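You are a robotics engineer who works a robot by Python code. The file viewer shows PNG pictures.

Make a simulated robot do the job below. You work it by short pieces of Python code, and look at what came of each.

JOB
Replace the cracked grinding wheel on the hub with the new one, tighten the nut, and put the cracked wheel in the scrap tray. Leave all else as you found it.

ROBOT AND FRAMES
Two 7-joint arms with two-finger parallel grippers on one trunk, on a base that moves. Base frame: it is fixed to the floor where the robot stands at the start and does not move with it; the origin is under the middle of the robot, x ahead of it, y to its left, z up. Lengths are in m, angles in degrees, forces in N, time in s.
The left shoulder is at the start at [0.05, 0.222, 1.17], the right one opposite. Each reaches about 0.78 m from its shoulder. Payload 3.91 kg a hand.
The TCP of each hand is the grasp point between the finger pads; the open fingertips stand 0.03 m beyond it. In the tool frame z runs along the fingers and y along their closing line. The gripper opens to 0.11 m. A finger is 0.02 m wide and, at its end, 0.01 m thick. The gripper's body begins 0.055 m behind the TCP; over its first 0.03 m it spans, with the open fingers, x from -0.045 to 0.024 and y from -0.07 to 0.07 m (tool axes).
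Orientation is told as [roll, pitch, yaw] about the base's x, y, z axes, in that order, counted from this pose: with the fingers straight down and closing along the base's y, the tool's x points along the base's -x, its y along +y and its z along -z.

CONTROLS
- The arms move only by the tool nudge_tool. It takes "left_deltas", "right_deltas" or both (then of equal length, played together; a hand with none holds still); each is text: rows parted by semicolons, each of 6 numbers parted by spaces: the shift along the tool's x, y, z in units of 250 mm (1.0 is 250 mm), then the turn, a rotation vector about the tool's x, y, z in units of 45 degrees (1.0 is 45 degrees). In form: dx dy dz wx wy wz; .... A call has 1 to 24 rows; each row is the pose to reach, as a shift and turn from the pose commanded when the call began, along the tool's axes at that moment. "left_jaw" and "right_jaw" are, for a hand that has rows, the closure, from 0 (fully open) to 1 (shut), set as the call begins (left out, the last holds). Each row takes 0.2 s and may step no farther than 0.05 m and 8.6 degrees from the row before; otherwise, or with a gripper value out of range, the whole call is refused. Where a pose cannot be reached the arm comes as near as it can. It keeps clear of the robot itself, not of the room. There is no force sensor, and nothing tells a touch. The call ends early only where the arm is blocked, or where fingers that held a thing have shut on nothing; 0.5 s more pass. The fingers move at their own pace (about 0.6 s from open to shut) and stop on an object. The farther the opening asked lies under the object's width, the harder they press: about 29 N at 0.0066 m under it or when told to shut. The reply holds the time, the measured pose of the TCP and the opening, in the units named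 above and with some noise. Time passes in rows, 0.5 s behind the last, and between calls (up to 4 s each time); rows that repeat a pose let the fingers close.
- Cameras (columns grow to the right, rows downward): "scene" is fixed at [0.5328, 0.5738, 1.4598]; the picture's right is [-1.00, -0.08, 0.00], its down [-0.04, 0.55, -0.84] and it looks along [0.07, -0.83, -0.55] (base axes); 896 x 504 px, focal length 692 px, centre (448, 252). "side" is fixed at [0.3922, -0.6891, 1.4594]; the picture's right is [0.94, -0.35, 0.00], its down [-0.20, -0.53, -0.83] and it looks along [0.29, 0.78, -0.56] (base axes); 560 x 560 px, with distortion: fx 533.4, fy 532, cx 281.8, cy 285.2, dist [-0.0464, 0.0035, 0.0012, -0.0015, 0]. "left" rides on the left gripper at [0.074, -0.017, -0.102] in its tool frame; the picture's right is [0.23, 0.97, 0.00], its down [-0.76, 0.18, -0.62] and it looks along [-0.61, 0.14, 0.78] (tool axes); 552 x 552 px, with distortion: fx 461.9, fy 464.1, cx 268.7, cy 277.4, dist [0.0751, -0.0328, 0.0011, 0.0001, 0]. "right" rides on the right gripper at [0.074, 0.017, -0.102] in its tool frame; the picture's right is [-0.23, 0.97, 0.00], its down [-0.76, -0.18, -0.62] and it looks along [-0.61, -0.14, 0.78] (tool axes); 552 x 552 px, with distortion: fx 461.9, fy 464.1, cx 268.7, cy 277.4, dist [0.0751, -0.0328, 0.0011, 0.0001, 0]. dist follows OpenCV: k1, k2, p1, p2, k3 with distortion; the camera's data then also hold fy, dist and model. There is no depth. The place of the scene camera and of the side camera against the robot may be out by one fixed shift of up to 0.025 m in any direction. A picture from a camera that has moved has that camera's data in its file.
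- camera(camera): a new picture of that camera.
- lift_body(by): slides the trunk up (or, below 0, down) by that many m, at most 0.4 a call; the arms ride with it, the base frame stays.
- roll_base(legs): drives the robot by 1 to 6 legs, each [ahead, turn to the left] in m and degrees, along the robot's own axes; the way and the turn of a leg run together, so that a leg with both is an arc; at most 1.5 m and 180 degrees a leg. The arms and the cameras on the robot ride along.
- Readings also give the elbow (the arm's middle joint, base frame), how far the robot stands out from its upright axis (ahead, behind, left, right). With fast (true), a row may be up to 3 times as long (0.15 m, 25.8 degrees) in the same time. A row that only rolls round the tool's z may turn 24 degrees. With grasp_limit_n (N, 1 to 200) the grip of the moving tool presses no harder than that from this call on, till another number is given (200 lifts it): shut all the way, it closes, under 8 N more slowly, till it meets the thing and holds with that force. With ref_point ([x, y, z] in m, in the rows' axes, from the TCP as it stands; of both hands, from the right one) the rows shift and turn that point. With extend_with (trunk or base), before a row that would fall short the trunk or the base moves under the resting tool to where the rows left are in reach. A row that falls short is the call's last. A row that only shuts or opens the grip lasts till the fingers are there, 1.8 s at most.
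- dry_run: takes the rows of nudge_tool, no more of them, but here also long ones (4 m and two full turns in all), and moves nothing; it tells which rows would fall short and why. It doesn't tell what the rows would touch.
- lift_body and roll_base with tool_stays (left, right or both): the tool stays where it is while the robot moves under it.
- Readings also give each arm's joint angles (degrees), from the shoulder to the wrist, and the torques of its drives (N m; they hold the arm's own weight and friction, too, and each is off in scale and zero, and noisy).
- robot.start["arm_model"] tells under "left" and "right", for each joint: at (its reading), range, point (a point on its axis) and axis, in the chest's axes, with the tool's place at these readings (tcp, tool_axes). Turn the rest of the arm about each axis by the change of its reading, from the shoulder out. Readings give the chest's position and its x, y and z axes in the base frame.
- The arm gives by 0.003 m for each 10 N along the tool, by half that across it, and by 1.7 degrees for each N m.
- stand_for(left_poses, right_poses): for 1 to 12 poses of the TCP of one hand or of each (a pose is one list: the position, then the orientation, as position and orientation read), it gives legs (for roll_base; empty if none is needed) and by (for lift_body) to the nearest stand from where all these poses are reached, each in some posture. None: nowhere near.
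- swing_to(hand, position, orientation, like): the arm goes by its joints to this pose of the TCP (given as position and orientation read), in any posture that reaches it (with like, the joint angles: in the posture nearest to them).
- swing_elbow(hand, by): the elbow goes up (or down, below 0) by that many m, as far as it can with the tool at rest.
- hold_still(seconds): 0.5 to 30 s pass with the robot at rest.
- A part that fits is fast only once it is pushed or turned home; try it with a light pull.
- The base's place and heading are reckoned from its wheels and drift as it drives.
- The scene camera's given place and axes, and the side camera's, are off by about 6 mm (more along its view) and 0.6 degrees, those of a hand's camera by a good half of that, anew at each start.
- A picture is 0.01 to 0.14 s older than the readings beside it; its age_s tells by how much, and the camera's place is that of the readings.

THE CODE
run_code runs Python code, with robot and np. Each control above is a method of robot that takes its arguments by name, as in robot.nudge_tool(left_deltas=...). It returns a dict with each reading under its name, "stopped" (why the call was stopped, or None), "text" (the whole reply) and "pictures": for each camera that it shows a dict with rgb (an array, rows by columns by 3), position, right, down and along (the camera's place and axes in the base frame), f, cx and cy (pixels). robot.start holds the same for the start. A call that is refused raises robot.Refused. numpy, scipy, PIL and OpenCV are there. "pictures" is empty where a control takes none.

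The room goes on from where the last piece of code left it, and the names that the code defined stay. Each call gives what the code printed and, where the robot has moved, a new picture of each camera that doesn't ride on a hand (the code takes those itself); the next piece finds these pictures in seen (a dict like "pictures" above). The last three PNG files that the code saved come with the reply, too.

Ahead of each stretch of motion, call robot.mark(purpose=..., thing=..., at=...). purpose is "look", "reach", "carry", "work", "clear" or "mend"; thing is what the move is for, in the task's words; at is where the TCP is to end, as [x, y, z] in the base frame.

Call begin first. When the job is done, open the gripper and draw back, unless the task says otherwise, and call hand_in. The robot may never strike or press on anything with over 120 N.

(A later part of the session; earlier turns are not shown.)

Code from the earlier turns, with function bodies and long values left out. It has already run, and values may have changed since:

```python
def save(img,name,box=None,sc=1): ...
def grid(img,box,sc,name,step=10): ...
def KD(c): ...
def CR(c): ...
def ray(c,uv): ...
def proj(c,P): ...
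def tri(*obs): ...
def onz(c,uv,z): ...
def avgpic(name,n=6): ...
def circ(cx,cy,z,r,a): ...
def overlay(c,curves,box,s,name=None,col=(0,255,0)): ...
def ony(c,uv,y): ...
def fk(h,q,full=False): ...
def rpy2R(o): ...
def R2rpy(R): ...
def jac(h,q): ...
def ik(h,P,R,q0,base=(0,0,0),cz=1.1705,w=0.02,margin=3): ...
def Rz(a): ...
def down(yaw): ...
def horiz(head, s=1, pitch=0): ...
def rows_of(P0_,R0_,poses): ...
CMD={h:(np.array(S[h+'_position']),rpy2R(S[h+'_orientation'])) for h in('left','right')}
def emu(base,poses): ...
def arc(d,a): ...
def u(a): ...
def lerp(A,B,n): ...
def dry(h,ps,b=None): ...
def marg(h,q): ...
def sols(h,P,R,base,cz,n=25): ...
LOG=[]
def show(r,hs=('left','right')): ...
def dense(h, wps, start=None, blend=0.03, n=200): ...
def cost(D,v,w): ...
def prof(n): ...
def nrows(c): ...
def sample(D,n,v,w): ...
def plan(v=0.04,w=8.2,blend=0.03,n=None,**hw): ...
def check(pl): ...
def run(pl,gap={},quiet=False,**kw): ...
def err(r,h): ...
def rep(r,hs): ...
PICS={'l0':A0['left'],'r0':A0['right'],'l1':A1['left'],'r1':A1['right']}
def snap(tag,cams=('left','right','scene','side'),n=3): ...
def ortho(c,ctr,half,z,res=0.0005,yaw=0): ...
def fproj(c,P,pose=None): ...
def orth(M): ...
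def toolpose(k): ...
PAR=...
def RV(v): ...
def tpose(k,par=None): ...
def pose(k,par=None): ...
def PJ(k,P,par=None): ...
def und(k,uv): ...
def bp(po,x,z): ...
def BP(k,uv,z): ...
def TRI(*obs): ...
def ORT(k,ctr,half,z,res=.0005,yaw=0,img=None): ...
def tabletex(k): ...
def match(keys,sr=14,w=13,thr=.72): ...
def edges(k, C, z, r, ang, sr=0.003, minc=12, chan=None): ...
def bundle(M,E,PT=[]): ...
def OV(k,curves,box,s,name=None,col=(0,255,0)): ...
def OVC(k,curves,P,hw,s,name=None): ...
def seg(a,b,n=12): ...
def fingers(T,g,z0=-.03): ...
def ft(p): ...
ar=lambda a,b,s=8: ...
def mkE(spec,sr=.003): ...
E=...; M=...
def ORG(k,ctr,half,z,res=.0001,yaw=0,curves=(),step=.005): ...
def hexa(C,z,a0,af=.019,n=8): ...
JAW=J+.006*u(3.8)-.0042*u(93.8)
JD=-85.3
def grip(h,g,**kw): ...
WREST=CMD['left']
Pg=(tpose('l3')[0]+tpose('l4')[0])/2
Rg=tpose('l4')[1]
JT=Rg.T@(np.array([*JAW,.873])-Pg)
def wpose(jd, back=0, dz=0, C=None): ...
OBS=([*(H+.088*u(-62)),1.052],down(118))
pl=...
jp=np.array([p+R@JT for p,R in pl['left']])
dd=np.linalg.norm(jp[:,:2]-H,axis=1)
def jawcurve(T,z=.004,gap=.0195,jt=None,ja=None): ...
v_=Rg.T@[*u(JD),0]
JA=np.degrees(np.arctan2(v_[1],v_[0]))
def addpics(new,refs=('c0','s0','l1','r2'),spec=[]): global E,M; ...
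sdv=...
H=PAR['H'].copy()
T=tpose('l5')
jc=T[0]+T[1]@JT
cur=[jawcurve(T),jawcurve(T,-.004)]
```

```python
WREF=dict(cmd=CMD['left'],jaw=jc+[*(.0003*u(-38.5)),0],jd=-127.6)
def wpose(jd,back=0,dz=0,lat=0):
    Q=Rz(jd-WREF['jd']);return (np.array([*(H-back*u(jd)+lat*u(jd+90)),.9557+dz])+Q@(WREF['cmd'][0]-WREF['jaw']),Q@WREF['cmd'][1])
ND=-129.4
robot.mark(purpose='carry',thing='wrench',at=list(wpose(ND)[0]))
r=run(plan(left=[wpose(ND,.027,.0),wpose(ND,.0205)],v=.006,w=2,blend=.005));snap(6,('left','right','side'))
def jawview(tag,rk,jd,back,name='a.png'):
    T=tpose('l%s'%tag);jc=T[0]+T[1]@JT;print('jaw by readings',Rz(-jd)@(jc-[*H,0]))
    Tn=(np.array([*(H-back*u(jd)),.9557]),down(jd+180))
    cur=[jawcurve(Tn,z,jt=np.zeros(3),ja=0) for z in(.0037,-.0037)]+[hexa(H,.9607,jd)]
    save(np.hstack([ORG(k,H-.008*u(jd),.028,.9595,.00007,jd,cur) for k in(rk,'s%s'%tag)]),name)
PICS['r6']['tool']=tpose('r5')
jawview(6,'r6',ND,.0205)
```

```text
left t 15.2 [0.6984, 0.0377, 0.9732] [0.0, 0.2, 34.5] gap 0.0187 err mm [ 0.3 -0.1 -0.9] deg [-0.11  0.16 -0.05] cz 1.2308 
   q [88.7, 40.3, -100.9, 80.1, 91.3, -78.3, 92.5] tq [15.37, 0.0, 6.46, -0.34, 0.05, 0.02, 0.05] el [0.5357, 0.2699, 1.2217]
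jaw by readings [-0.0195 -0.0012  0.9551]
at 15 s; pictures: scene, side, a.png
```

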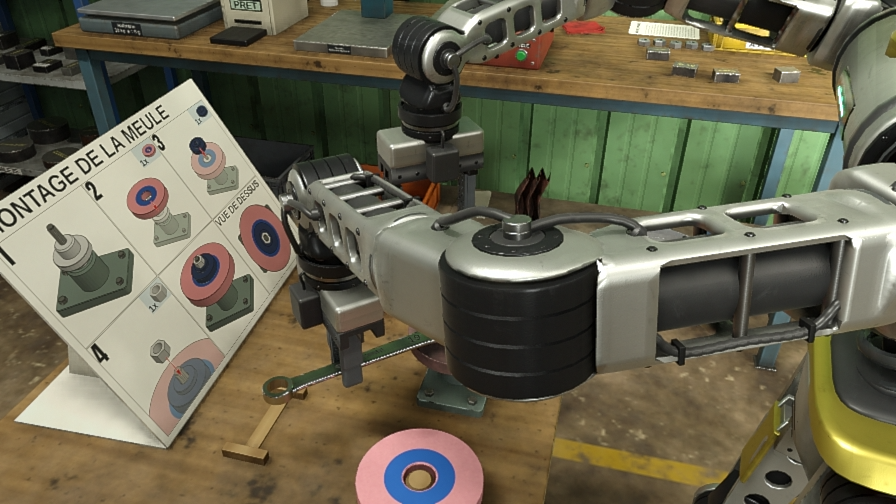

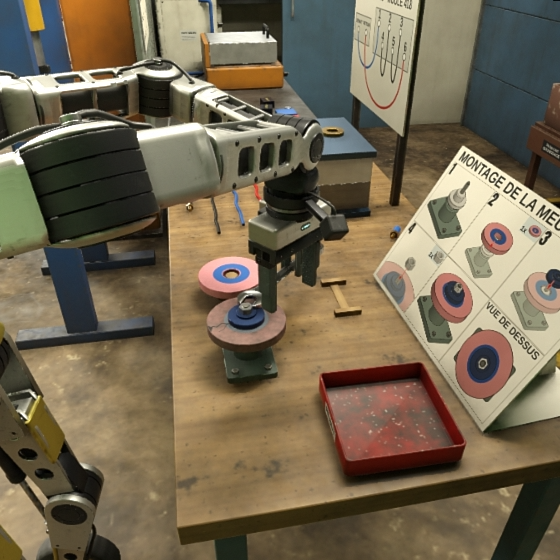

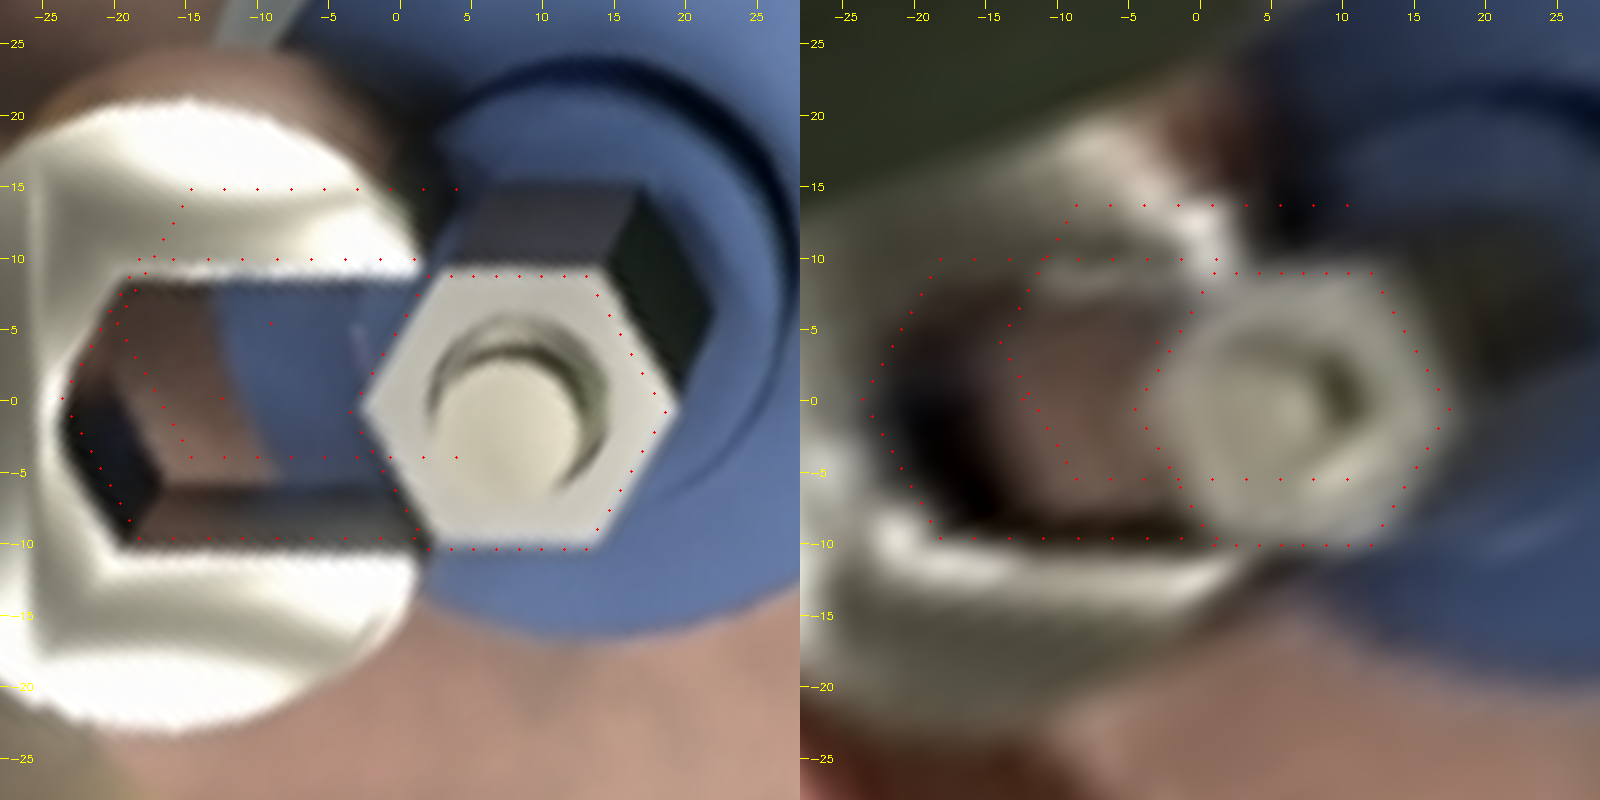

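```python
robot.mark(purpose='work',thing='nut',at=list(wpose(ND,0,0,.0017)[0]))
r=run({'left':[wpose(ND,b,.0002,.0017) for b in(.0208,.019,.016,.012)]});snap(7,('left','right','side'))
PICS['r7']['tool']=tpose('r5')
jawview(7,'r7',ND,.012)
```

```text
left t 16.5 [0.6937, 0.0309, 0.975] [0.1, 0.0, 34.6] gap 0.0187 err mm [-0.3  0.8  0.7] deg [0.08 0.06 0.05] cz 1.2308 
   q [88.7, 39.5, -100.8, 80.6, 91.0, -78.5, 93.9] tq [16.61, -0.82, 6.53, -0.1, 0.08, -0.02, 0.09] el [0.5344, 0.2626, 1.2238]
jaw by readings [-0.0123 -0.0003  0.9561]
at 17 s; pictures: scene, side, a.png
```

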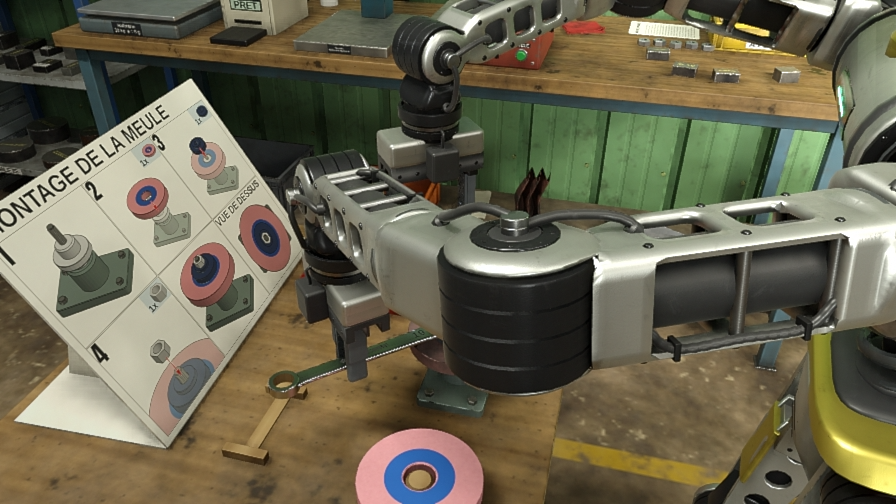

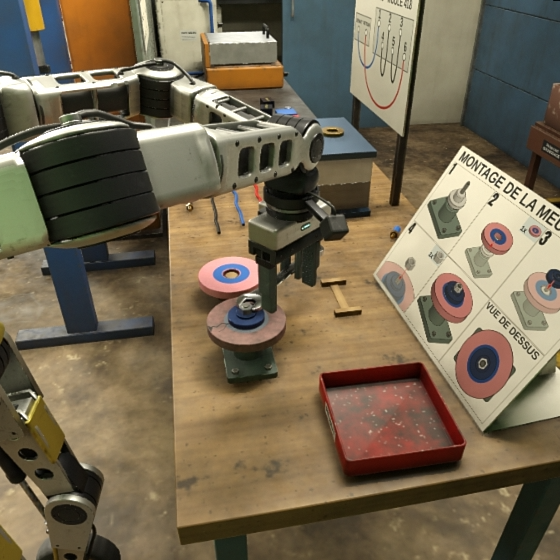

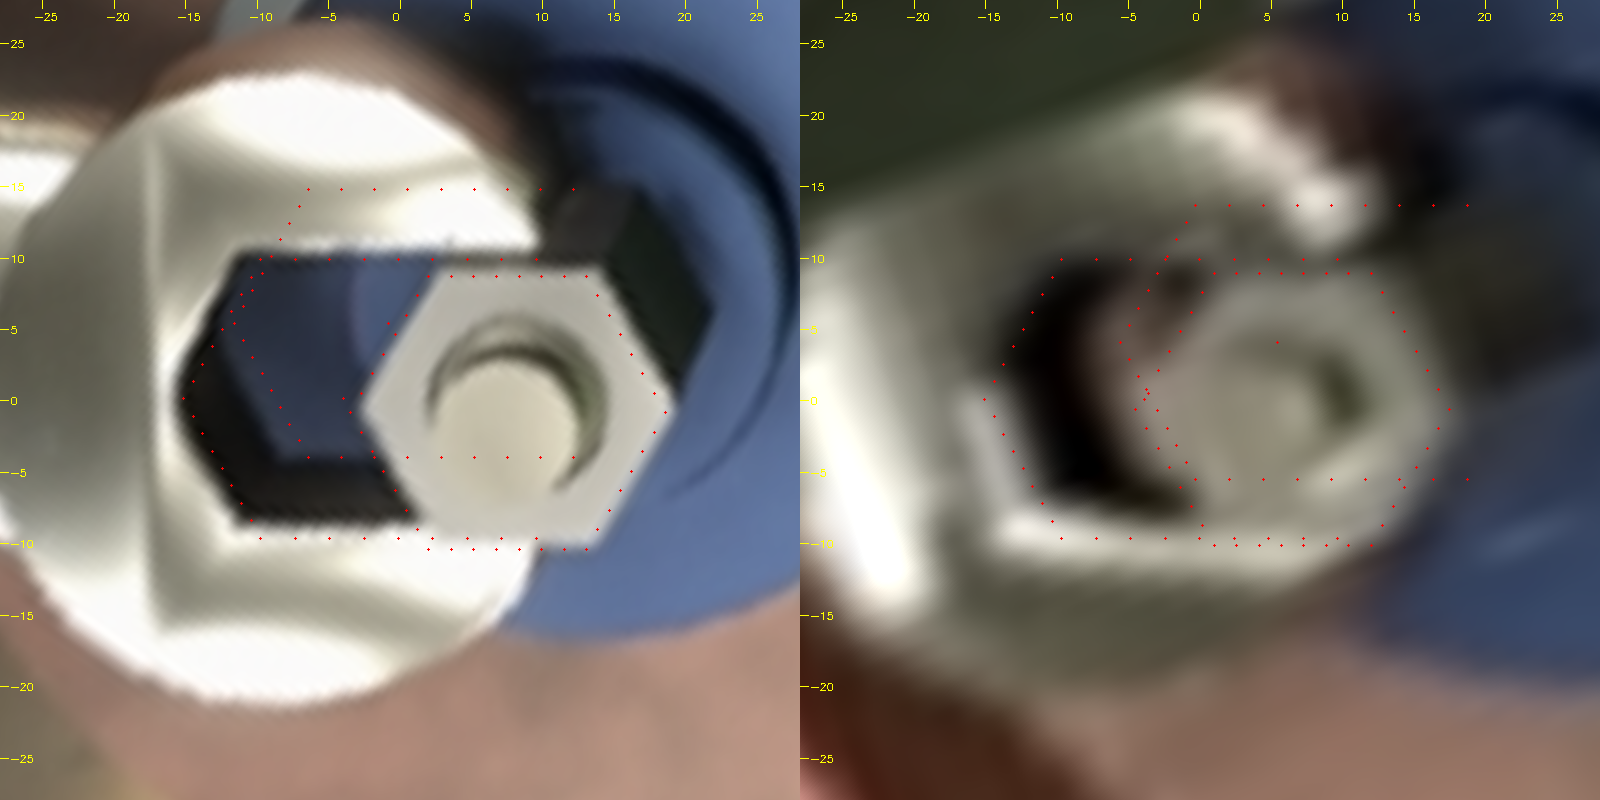

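```python
LAT=.0016;BK=-.0004
def wp(a,b=None): return wpose(ND+a,BK if b is None else b,.0002,LAT)
def wload(r,jd):
    e,a=err(r,'left');t=np.r_[u(jd+165+90),0]
    return 'hand lag mm %.1f, yaw lag %.2f'%(-(e@t),-a[2])
r=run({'left':[wp(0,b) for b in(.008,.004,.001,BK)]+[wp(a) for a in(1.5,3.5,5.5,7)]});print(wload(r,ND+7));snap(8,('left','right','side'))
PICS['r8']['tool']=tpose('r5')
jawview(8,'r8',ND,0)
save(np.hstack([PICS['l8']['rgb'],PICS['r8']['rgb']]),'b.png')
```

```text
left t 18.9 [0.6774, 0.0349, 0.973] [-0.1, 0.3, 41.7] gap 0.0187 err mm [ 1.3  2.4 -1.3] deg [-0.27  0.16  0.15] cz 1.2308 
   q [88.6, 42.1, -100.5, 86.3, 89.9, -78.3, 104.2] tq [14.29, -0.16, 6.29, 0.26, 0.22, -0.07, -0.08] el [0.5309, 0.2774, 1.2214]
hand lag mm -0.8, yaw lag -0.15
jaw by readings [-0.0015 -0.0001  0.9555]
at 19 s; pictures: scene, side, a.png, b.png
```

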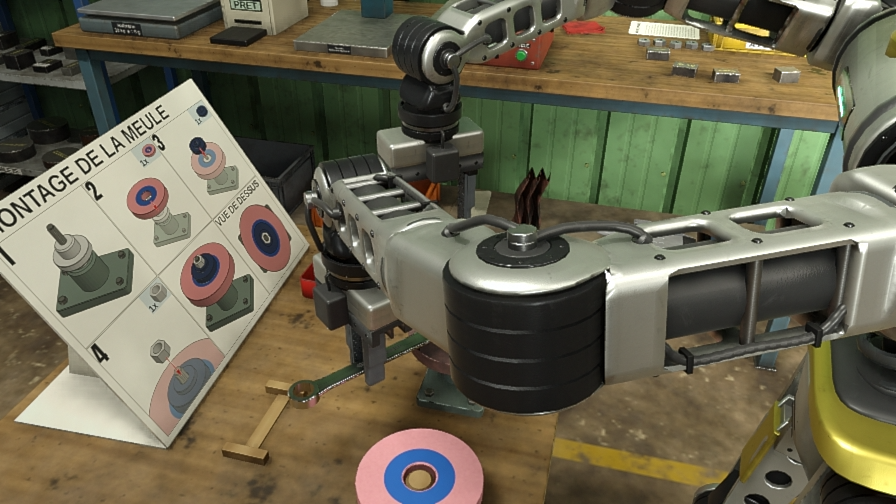

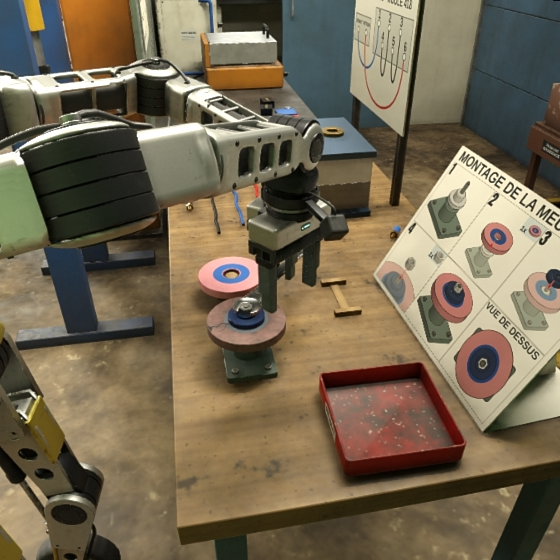

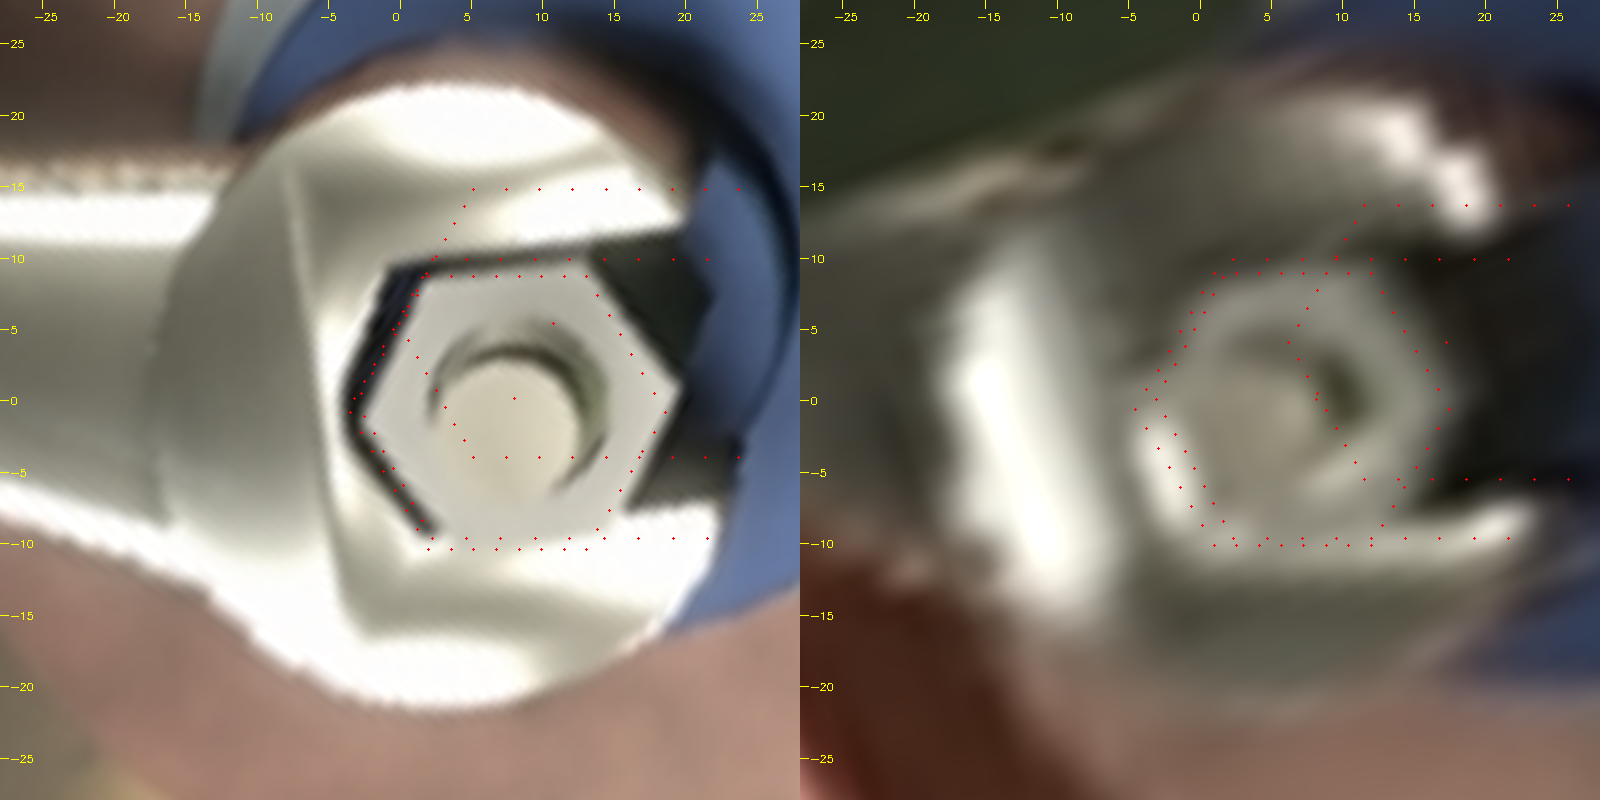

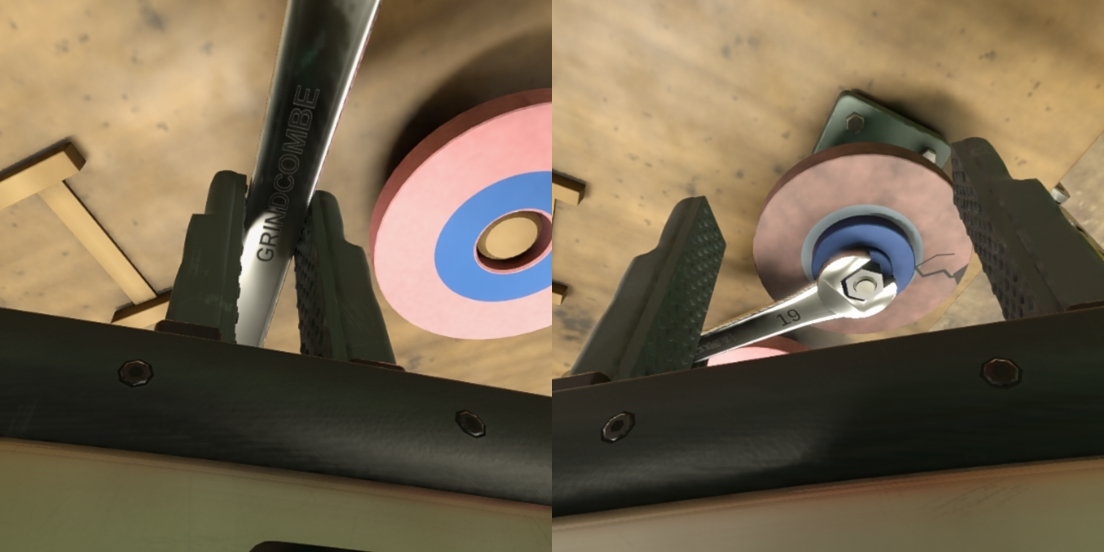

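```python
BK=.0008
robot.mark(purpose='work',thing='nut',at=list(wp(45)[0]))
r=run({'left':[wp(a) for a in(9,12.5,16.5,20,22)]});print(wload(r,ND+22));snap(9,('left','right','side'))
PICS['r9']['tool']=tpose('r5')
jawview(9,'r9',ND+22,0)
for x in LOG[-8:]: print(x['left_joint torques'])
```

```text
left t 20.3 [0.6519, 0.0552, 0.9732] [0.1, 0.3, 56.4] gap 0.0187 err mm [ 1.3  0.5 -1.1] deg [-0.19  0.25 -0.15] cz 1.2308 
   q [88.5, 47.9, -100.5, 95.2, 88.2, -78.4, 122.2] tq [13.86, -1.07, 6.8, -0.19, 0.2, 0.05, 0.12] el [0.5195, 0.305, 1.2218]
hand lag mm 0.8, yaw lag 0.15
jaw by readings [-0.0004  0.0005  0.9555]
[17.53, -0.75, 4.51, -0.62, -0.03, 0.1, 0.03]
[17.78, 0.29, 2.68, -0.24, -0.03, 0.14, 0.09]
[17.91, -0.04, 2.74, -0.46, 0.05, 0.1, 0.07]
[16.33, -0.15, 6.6, -0.69, 0.16, 0.05, 0.06]
[15.37, 0.0, 6.46, -0.34, 0.05, 0.02, 0.05]
[16.61, -0.82, 6.53, -0.1, 0.08, -0.02, 0.09]
[14.29, -0.16, 6.29, 0.26, 0.22, -0.07, -0.08]
[13.86, -1.07, 6.8, -0.19, 0.2, 0.05, 0.12]
at 20 s; pictures: scene, side, a.png
```

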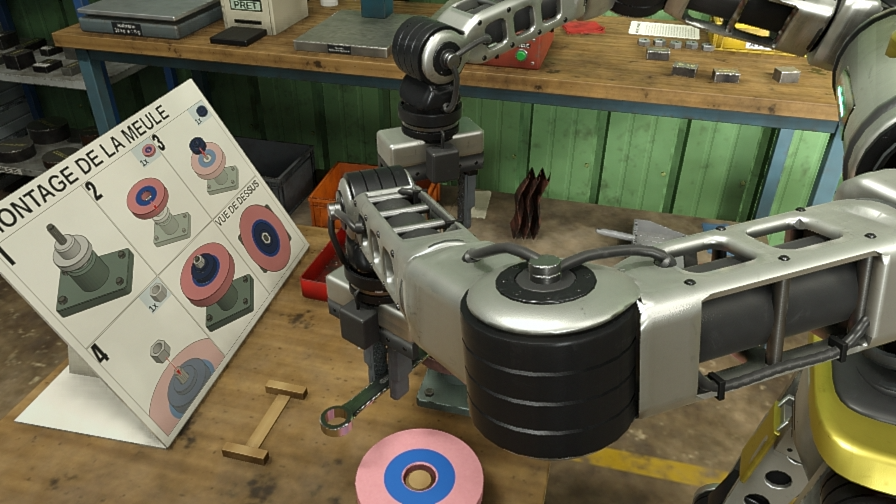

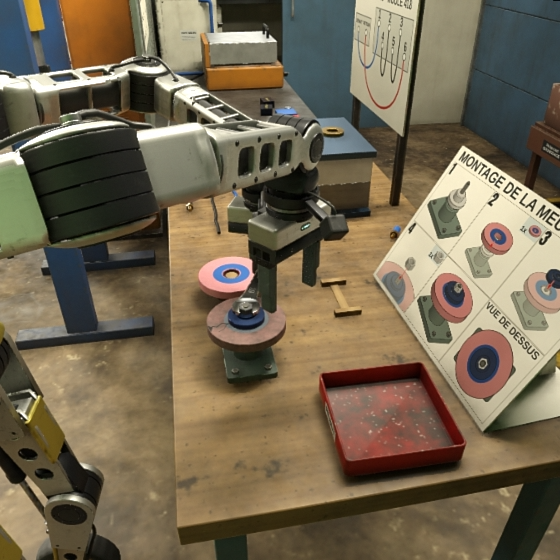

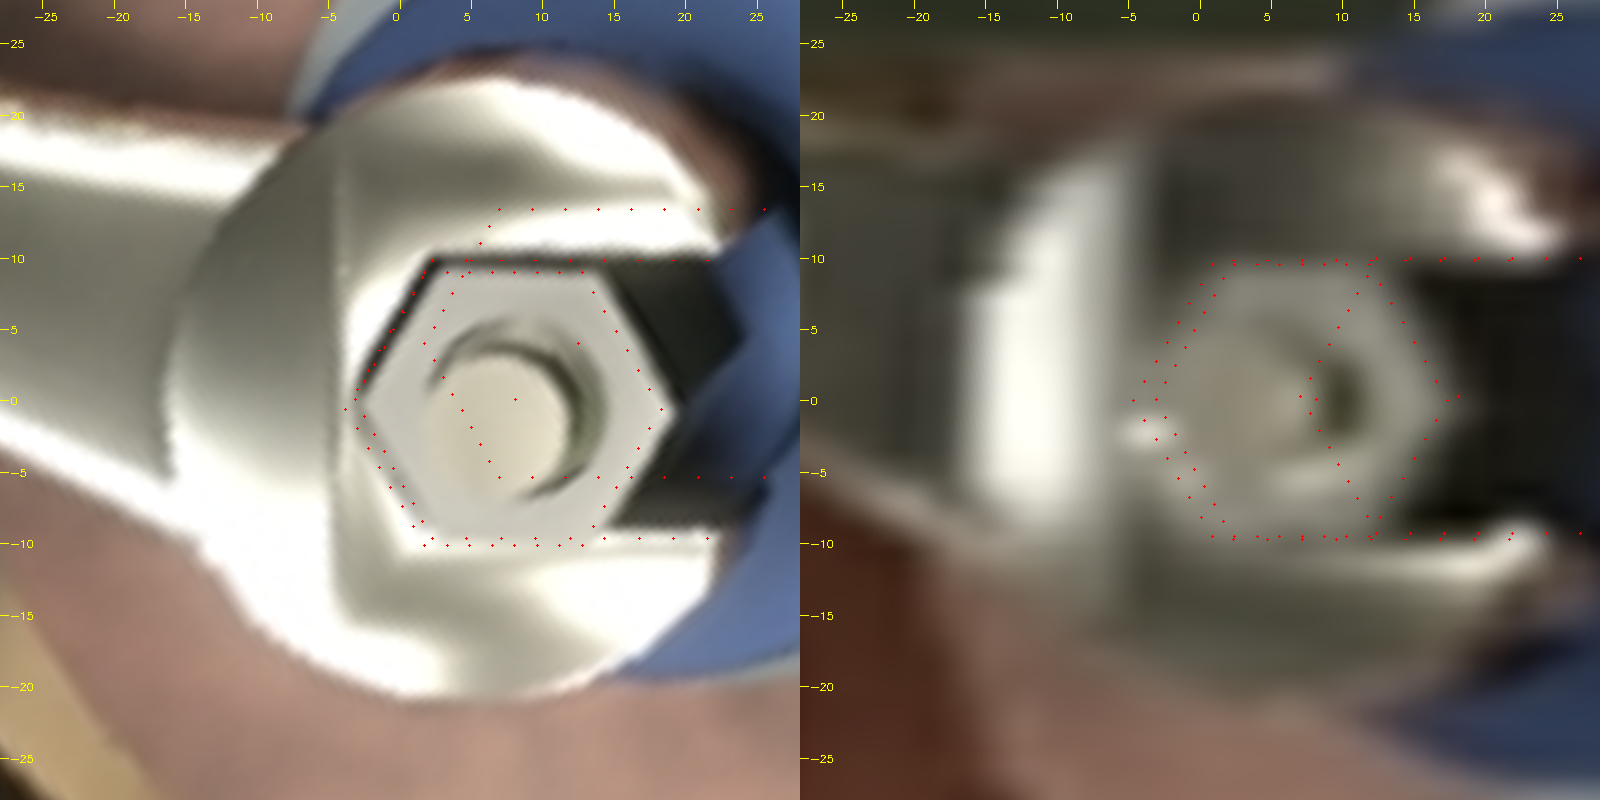

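```python
r=run({'left':[wp(a) for a in(24,28,32.5,37,41,43,44)]});print(wload(r,ND+44))
robot.mark(purpose='clear',thing='nut',at=list(wp(44,.03)[0]))
r=run({'left':[wpose(ND+44,b,.0005,.0012) for b in(.003,.008,.015,.023,.03)]});snap(10,('left','right','side'))
PICS['r10']['tool']=tpose('r5')
jawview(10,'r10',ND+44,.03)
save(np.hstack([PICS['l10']['rgb'],PICS['r10']['rgb']]),'b.png')
```

```text
left t 22.0 [0.605, 0.071, 0.9722] [-0.1, 0.3, 78.6] gap 0.0187 err mm [ 0.3 -0.8 -2.1] deg [-0.31 -0.04  0.05] cz 1.2302 
   q [89.7, 54.7, -102.6, 108.4, 85.8, -77.5, 151.1] tq [11.81, -0.51, 5.79, 0.27, 0.16, -0.16, -0.06] el [0.5004, 0.3368, 1.225]
hand lag mm 0.4, yaw lag -0.05
left t 23.3 [0.6018, 0.102, 0.9738] [0.0, 0.0, 78.6] gap 0.0187 err mm [-0.2  1.1 -0.8] deg [0.   0.   0.05] cz 1.2303 
   q [89.8, 60.1, -102.6, 110.8, 85.4, -78.1, 147.9] tq [12.15, -0.76, 6.8, 0.46, 0.14, 0.1, 0.06] el [0.4871, 0.3591, 1.2263]
jaw by readings [-0.031  -0.0011  0.9563]
at 23 s; pictures: scene, side, a.png, b.png
```

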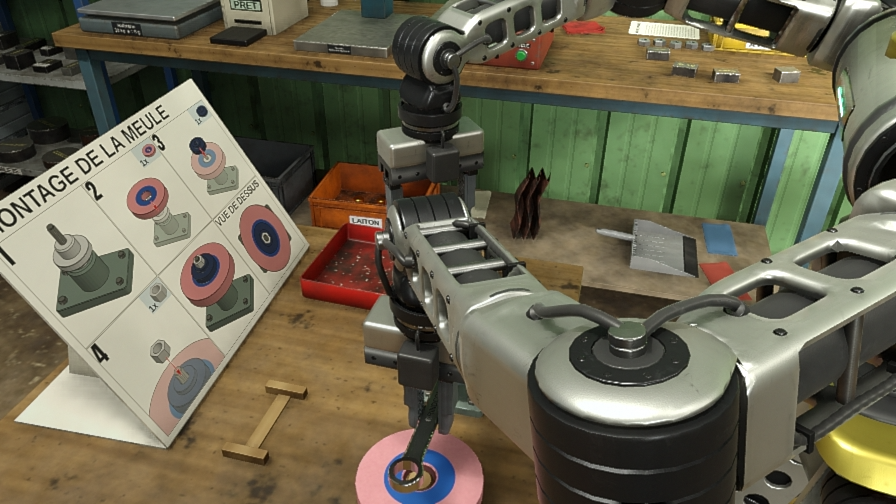

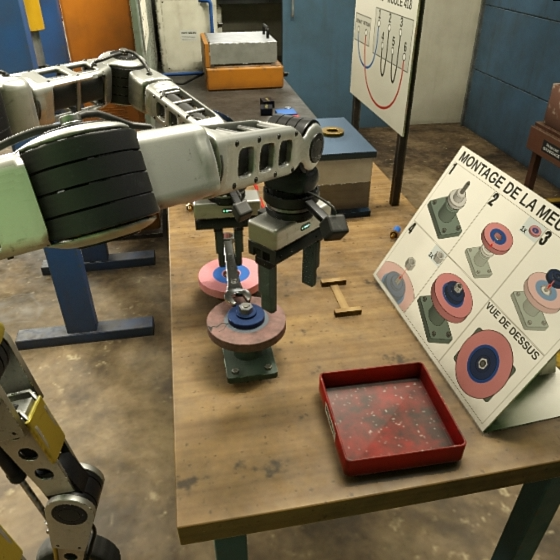

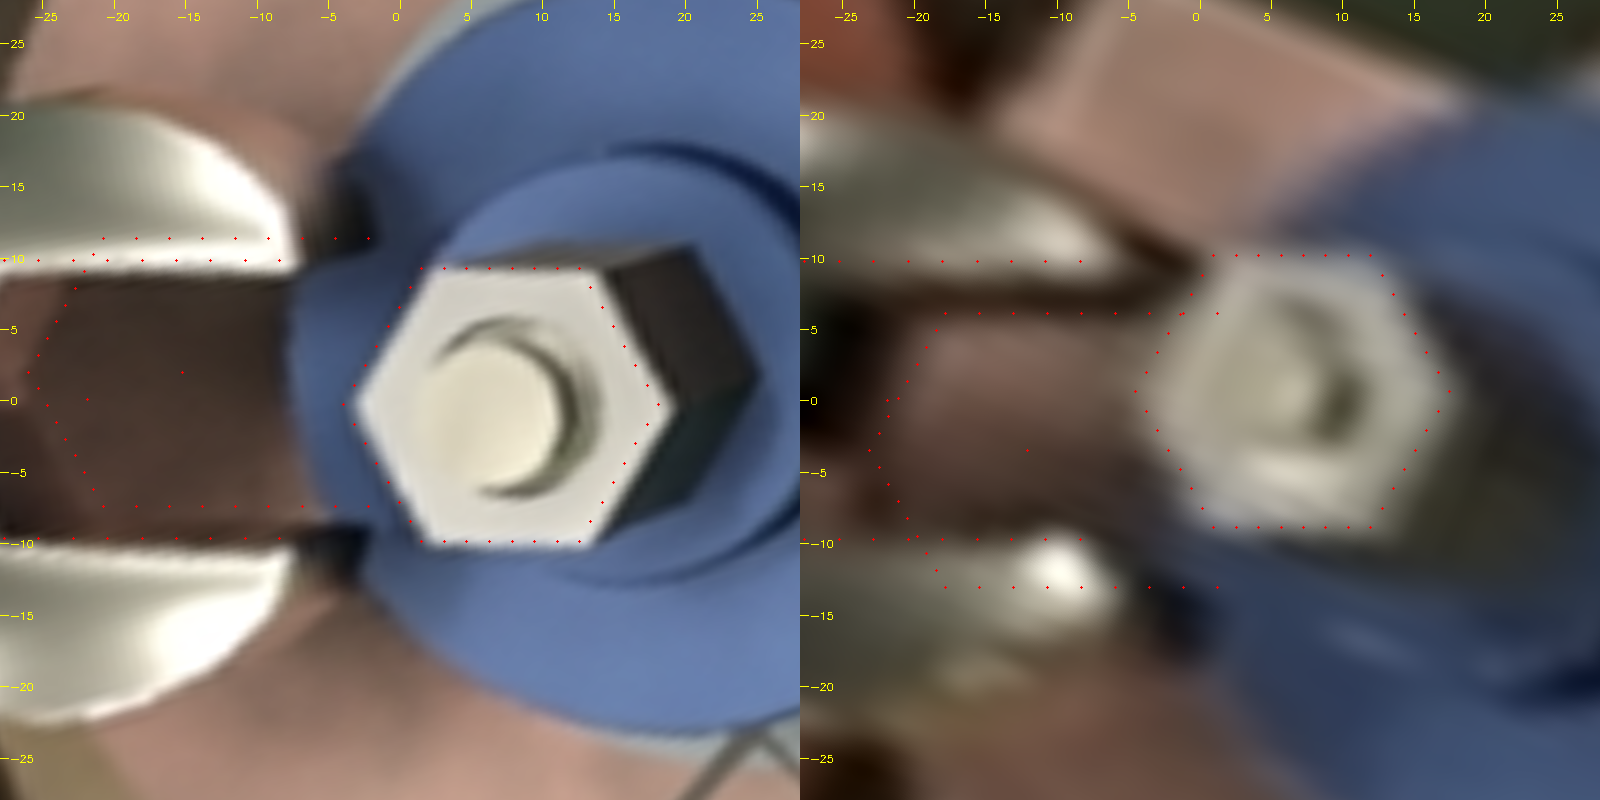

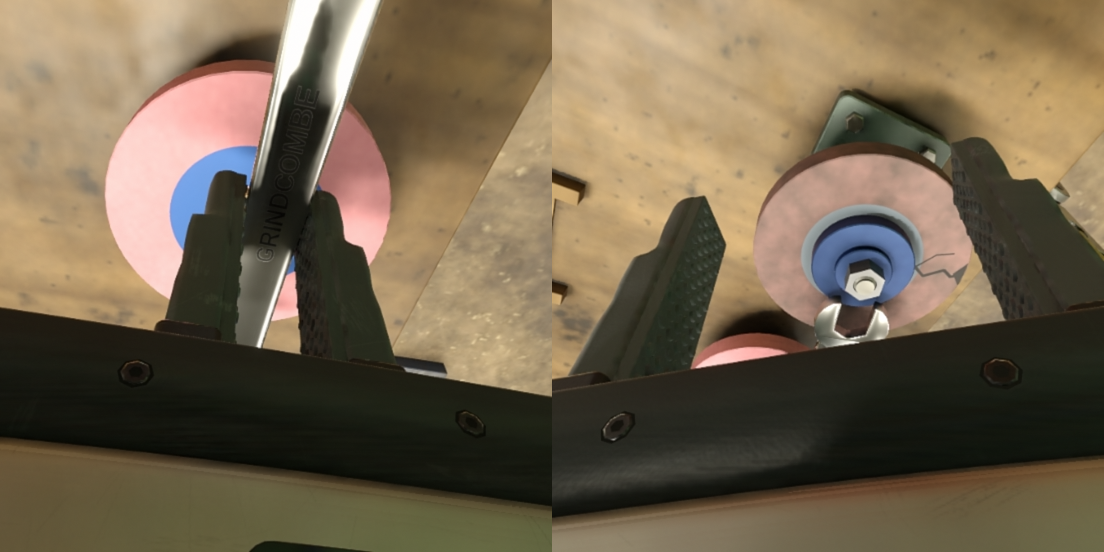

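```python
OFFR=tpose('r5')[0]-PICS['r5']['cmd'][0];print(OFFR,[err(x,'right')[0].round(1) for x in LOG[-7:]])
OFFR=np.mean([err(x,'right')[0] for x in LOG[-7:]],0)/1000;print(OFFR)
NA=-85.4
def rp(z,yaw,C=None): return (np.array([*(H if C is None else C),z])-OFFR,down(yaw))
Pw=WREST[0]
pl=plan(left=[([.70,.10,.985],WREST[1]),(Pw+[0,0,.045],WREST[1]),(Pw+[0,0,.0003],WREST[1])],v=.028,blend=.035)
n=len(pl['left'])
pr=plan(right=[rp(1.012,94.6)],v=.02,w=5,n=n-5)['right']
pl['right']=[CMD['right']]*5+pr
print(check(pl))
robot.mark(purpose='carry',thing='wrench',at=list(Pw))
r=run(pl,gap={'right':.036});snap(11)
T=tpose('r11');print(T[0])
save(np.hstack([PICS['l11']['rgb'],PICS['l4']['rgb']]),'a.png')
OV('r11',[hexa(H,.961,NA),fingers(T,.036)],(100,0,450,350),3,'b.png');
```

```text
[ 0.001   0.0006 -0.001 ] [array([ 0.5,  0.9, -1. ]), array([0.5, 0.4, 0.1]), array([0.5, 0.3, 0. ]), array([0.5, 0.4, 0. ]), array([0.5, 0.6, 0. ]), array([0.5, 0.3, 0. ]), array([0.4, 0.5, 0.1])]
[ 0.0005  0.0005 -0.0001]
11 rows: every row is in reach
left t 26.1 [0.8037, 0.0655, 0.8921] [0.2, -0.1, 79.3] gap 0.0187 err mm [ 2.8 -0.5 -0.2] deg [ 0.14  0.18 -0.25] cz 1.2304 
   q [76.1, 17.4, -95.1, 21.4, 93.7, -74.4, 101.8] tq [17.96, -0.26, 2.77, -0.87, 0.07, 0.05, 0.04] el [0.5409, 0.1538, 1.1585]
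right t 26.1 [0.5836, -0.0538, 1.0114] [0.1, 0.0, 94.8] gap 0.0361 err mm [ 0.6  1.6 -0.7] deg [-0.01  0.1   0.2 ] cz 1.2304 
   q [102.6, -11.6, -114.3, 66.4, -66.7, 71.4, 138.4] tq [13.77, 0.92, 3.16, -2.47, -0.07, 0.23, -0.06] el [0.4004, -0.2616, 1.2876]
[ 0.5834 -0.0533  1.0105]
at 26 s; pictures: scene, side, a.png, b.png
```

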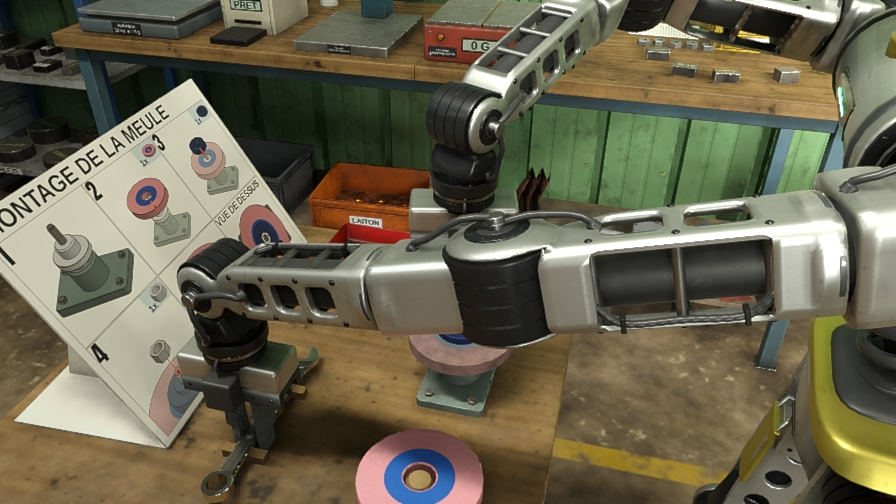

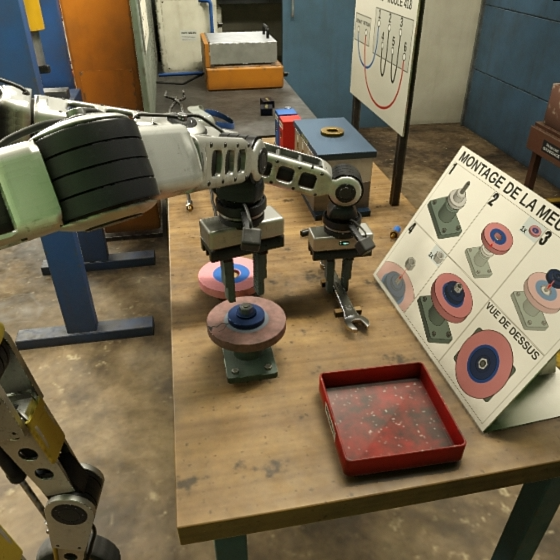

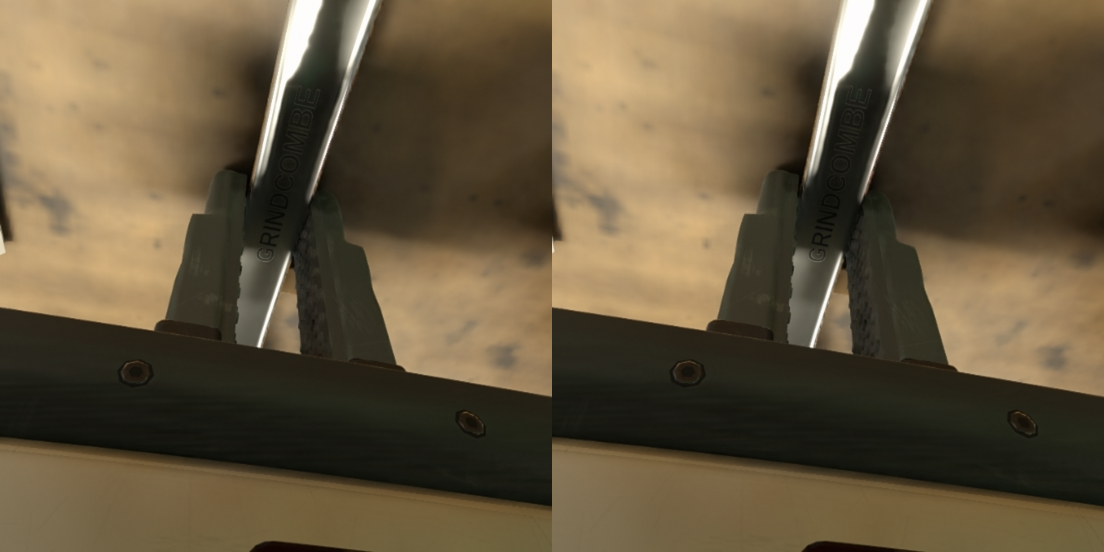

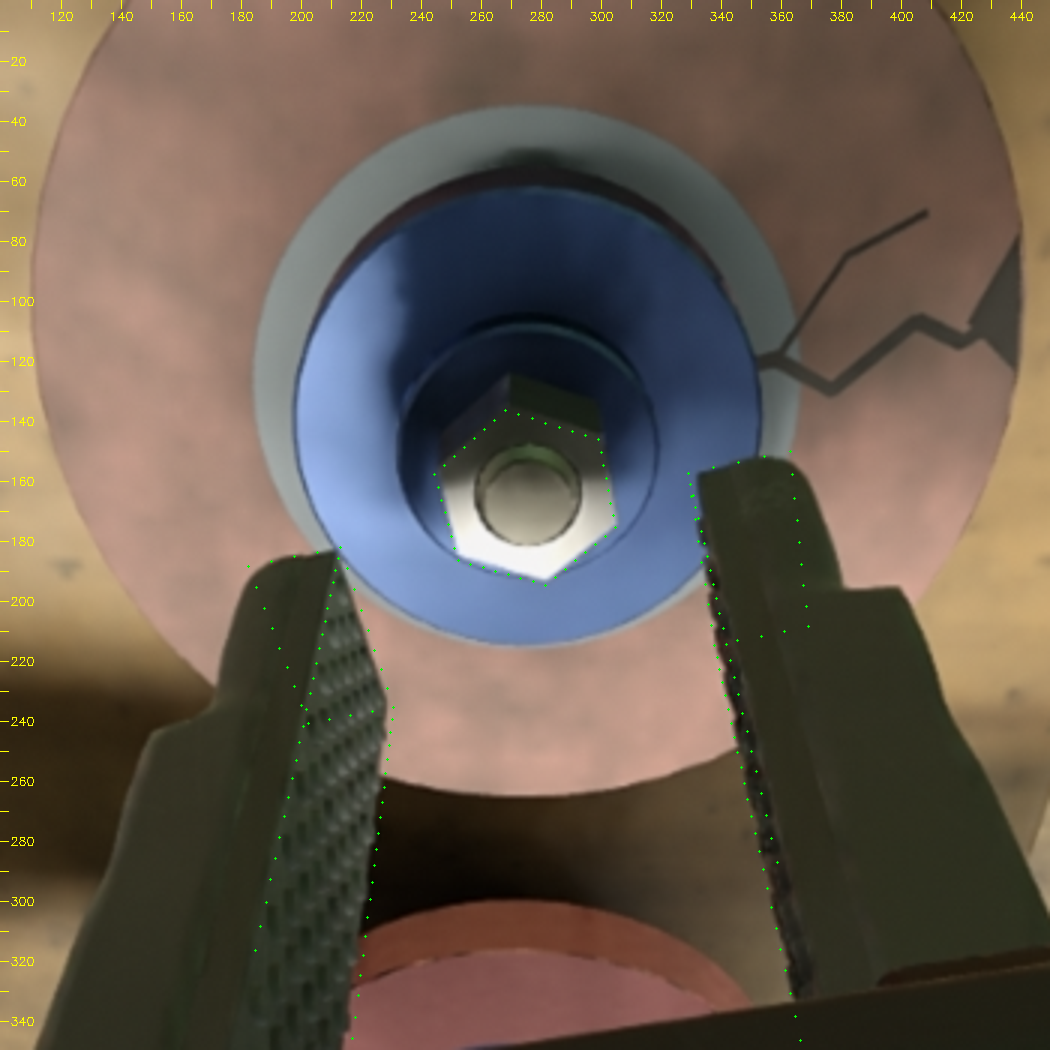

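```python
robot.mark(purpose='clear',thing='wrench',at=[.70,.2,1.03])
r=grip('left',.04,quiet=True)
OFFR=np.array([.0004,.0014,-.0006])
robot.mark(purpose='reach',thing='nut',at=[*H,.982])
pl=plan(left=[(Pw+[0,0,.06],WREST[1]),([.70,.2,1.03],down(65))],right=[rp(.982,94.5)],v=.035)
print(check(pl));r=run(pl)
r=grip('right',0);snap(12)
T=tpose('r12');print(T[0])
OV('r12',[hexa(H,.961,NA)],(100,50,450,350),3,'b.png');
```

```text
9 rows: every row is in reach
left t 29.0 [0.6986, 0.2027, 1.0297] [0.1, 0.0, 65.0] gap 0.0397 err mm [-1.4  2.7 -0.3] deg [ 0.04  0.09 -0.  ] cz 1.2314 
   q [94.9, 64.4, -99.0, 87.6, 92.2, -85.6, 106.2] tq [12.29, -0.82, 6.22, -0.22, -0.02, 0.08, 0.07] el [0.4689, 0.3764, 1.2421]
right t 29.0 [0.5835, -0.0556, 0.9837] [0.1, 0.0, 94.9] gap 0.0361 err mm [0.4 0.8 1.1] deg [-0.01  0.1   0.4 ] cz 1.2314 
   q [99.6, -11.9, -116.4, 65.6, -68.4, 68.9, 138.2] tq [13.61, 0.04, 3.18, -1.9, -0.03, 0.25, 0.01] el [0.4037, -0.2621, 1.2694]
right t 29.6 [0.5834, -0.055, 0.9833] [0.1, -0.1, 94.2] gap 0.0181 err mm [0.3 1.4 0.7] deg [ 0.09  0.11 -0.3 ] cz 1.2314 
   q [99.6, -11.9, -116.4, 65.7, -68.2, 69.0, 138.7] tq [13.36, 0.27, 3.43, -2.52, -0.26, -0.16, -0.04] el [0.4037, -0.2621, 1.2694]
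[ 0.5834 -0.0553  0.9835]
at 30 s; pictures: scene, side, b.png
```

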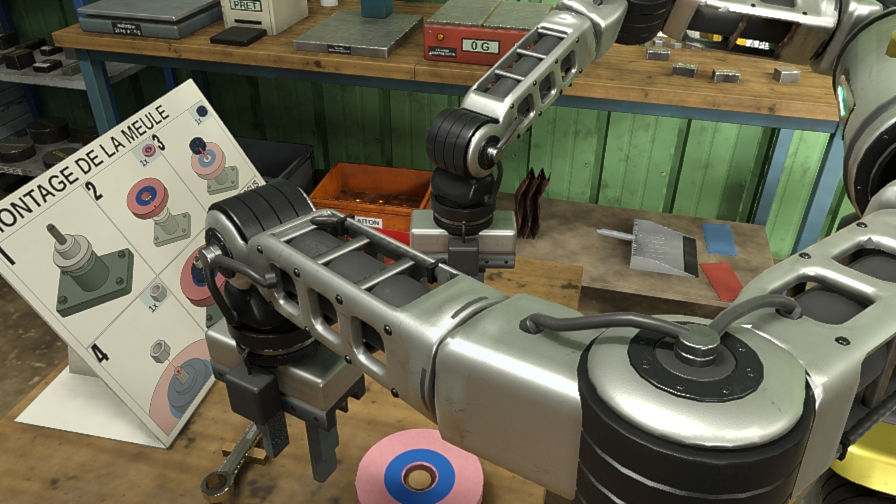

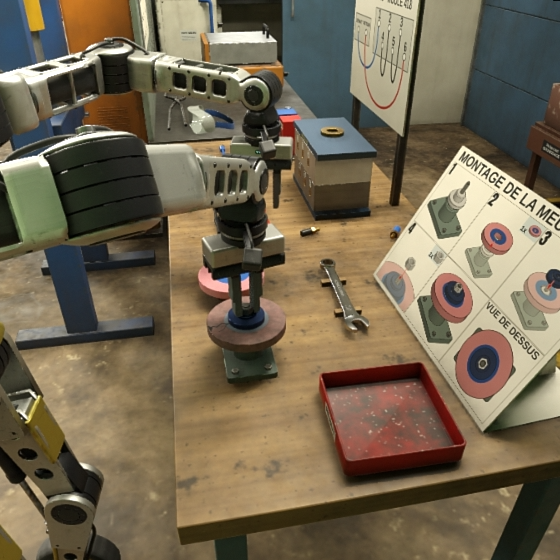

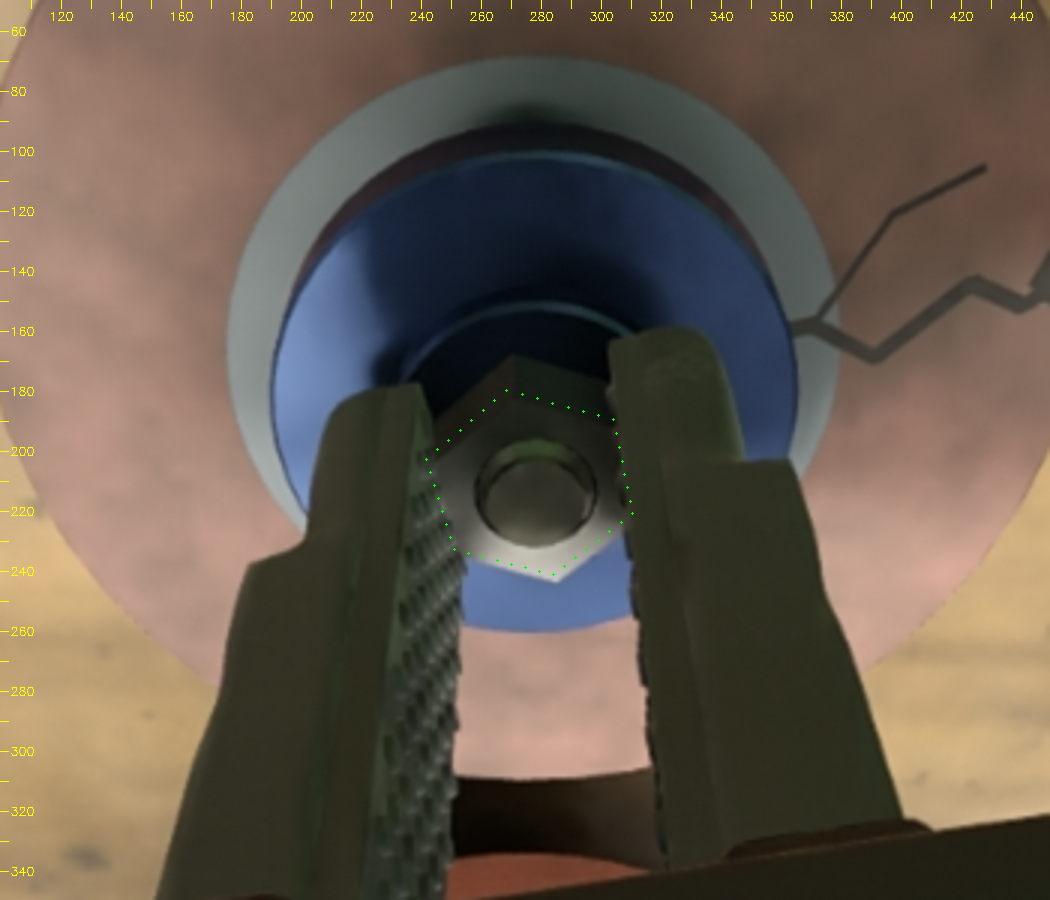

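```python
def spin(h,ang,dz=0,gap=None,w=22,quiet=False,**kw):
    P,R=CMD[h];n=int(np.ceil(abs(ang)/w+1));v=np.ones(n);v[0]=v[-1]=.5;s=np.cumsum(v)/v.sum()
    return run({h:[(P+[0,0,dz*t],R@Rz(-ang*t)) for t in s]},gap={} if gap is None else {h:gap},quiet=quiet,**kw)
robot.mark(purpose='work',thing='nut',at=[*H,.984])
r=spin('right',35,w=15);snap(13,('right',))
OV('r13',[hexa(H,.961,NA+35)],(100,50,450,350),3,'b.png');
```

```text
right t 30.8 [0.5831, -0.0561, 0.9855] [0.1, -0.2, 129.2] gap 0.0181 err mm [-0.   0.3  2.9] deg [ 0.09  0.2  -0.3 ] cz 1.2314 
   q [97.7, -11.3, -113.6, 65.2, -71.6, 71.1, 104.4] tq [13.82, 0.16, 3.93, -3.09, -0.5, -0.25, 0.04] el [0.4079, -0.2645, 1.262]
at 31 s; pictures: scene, side, b.png
```

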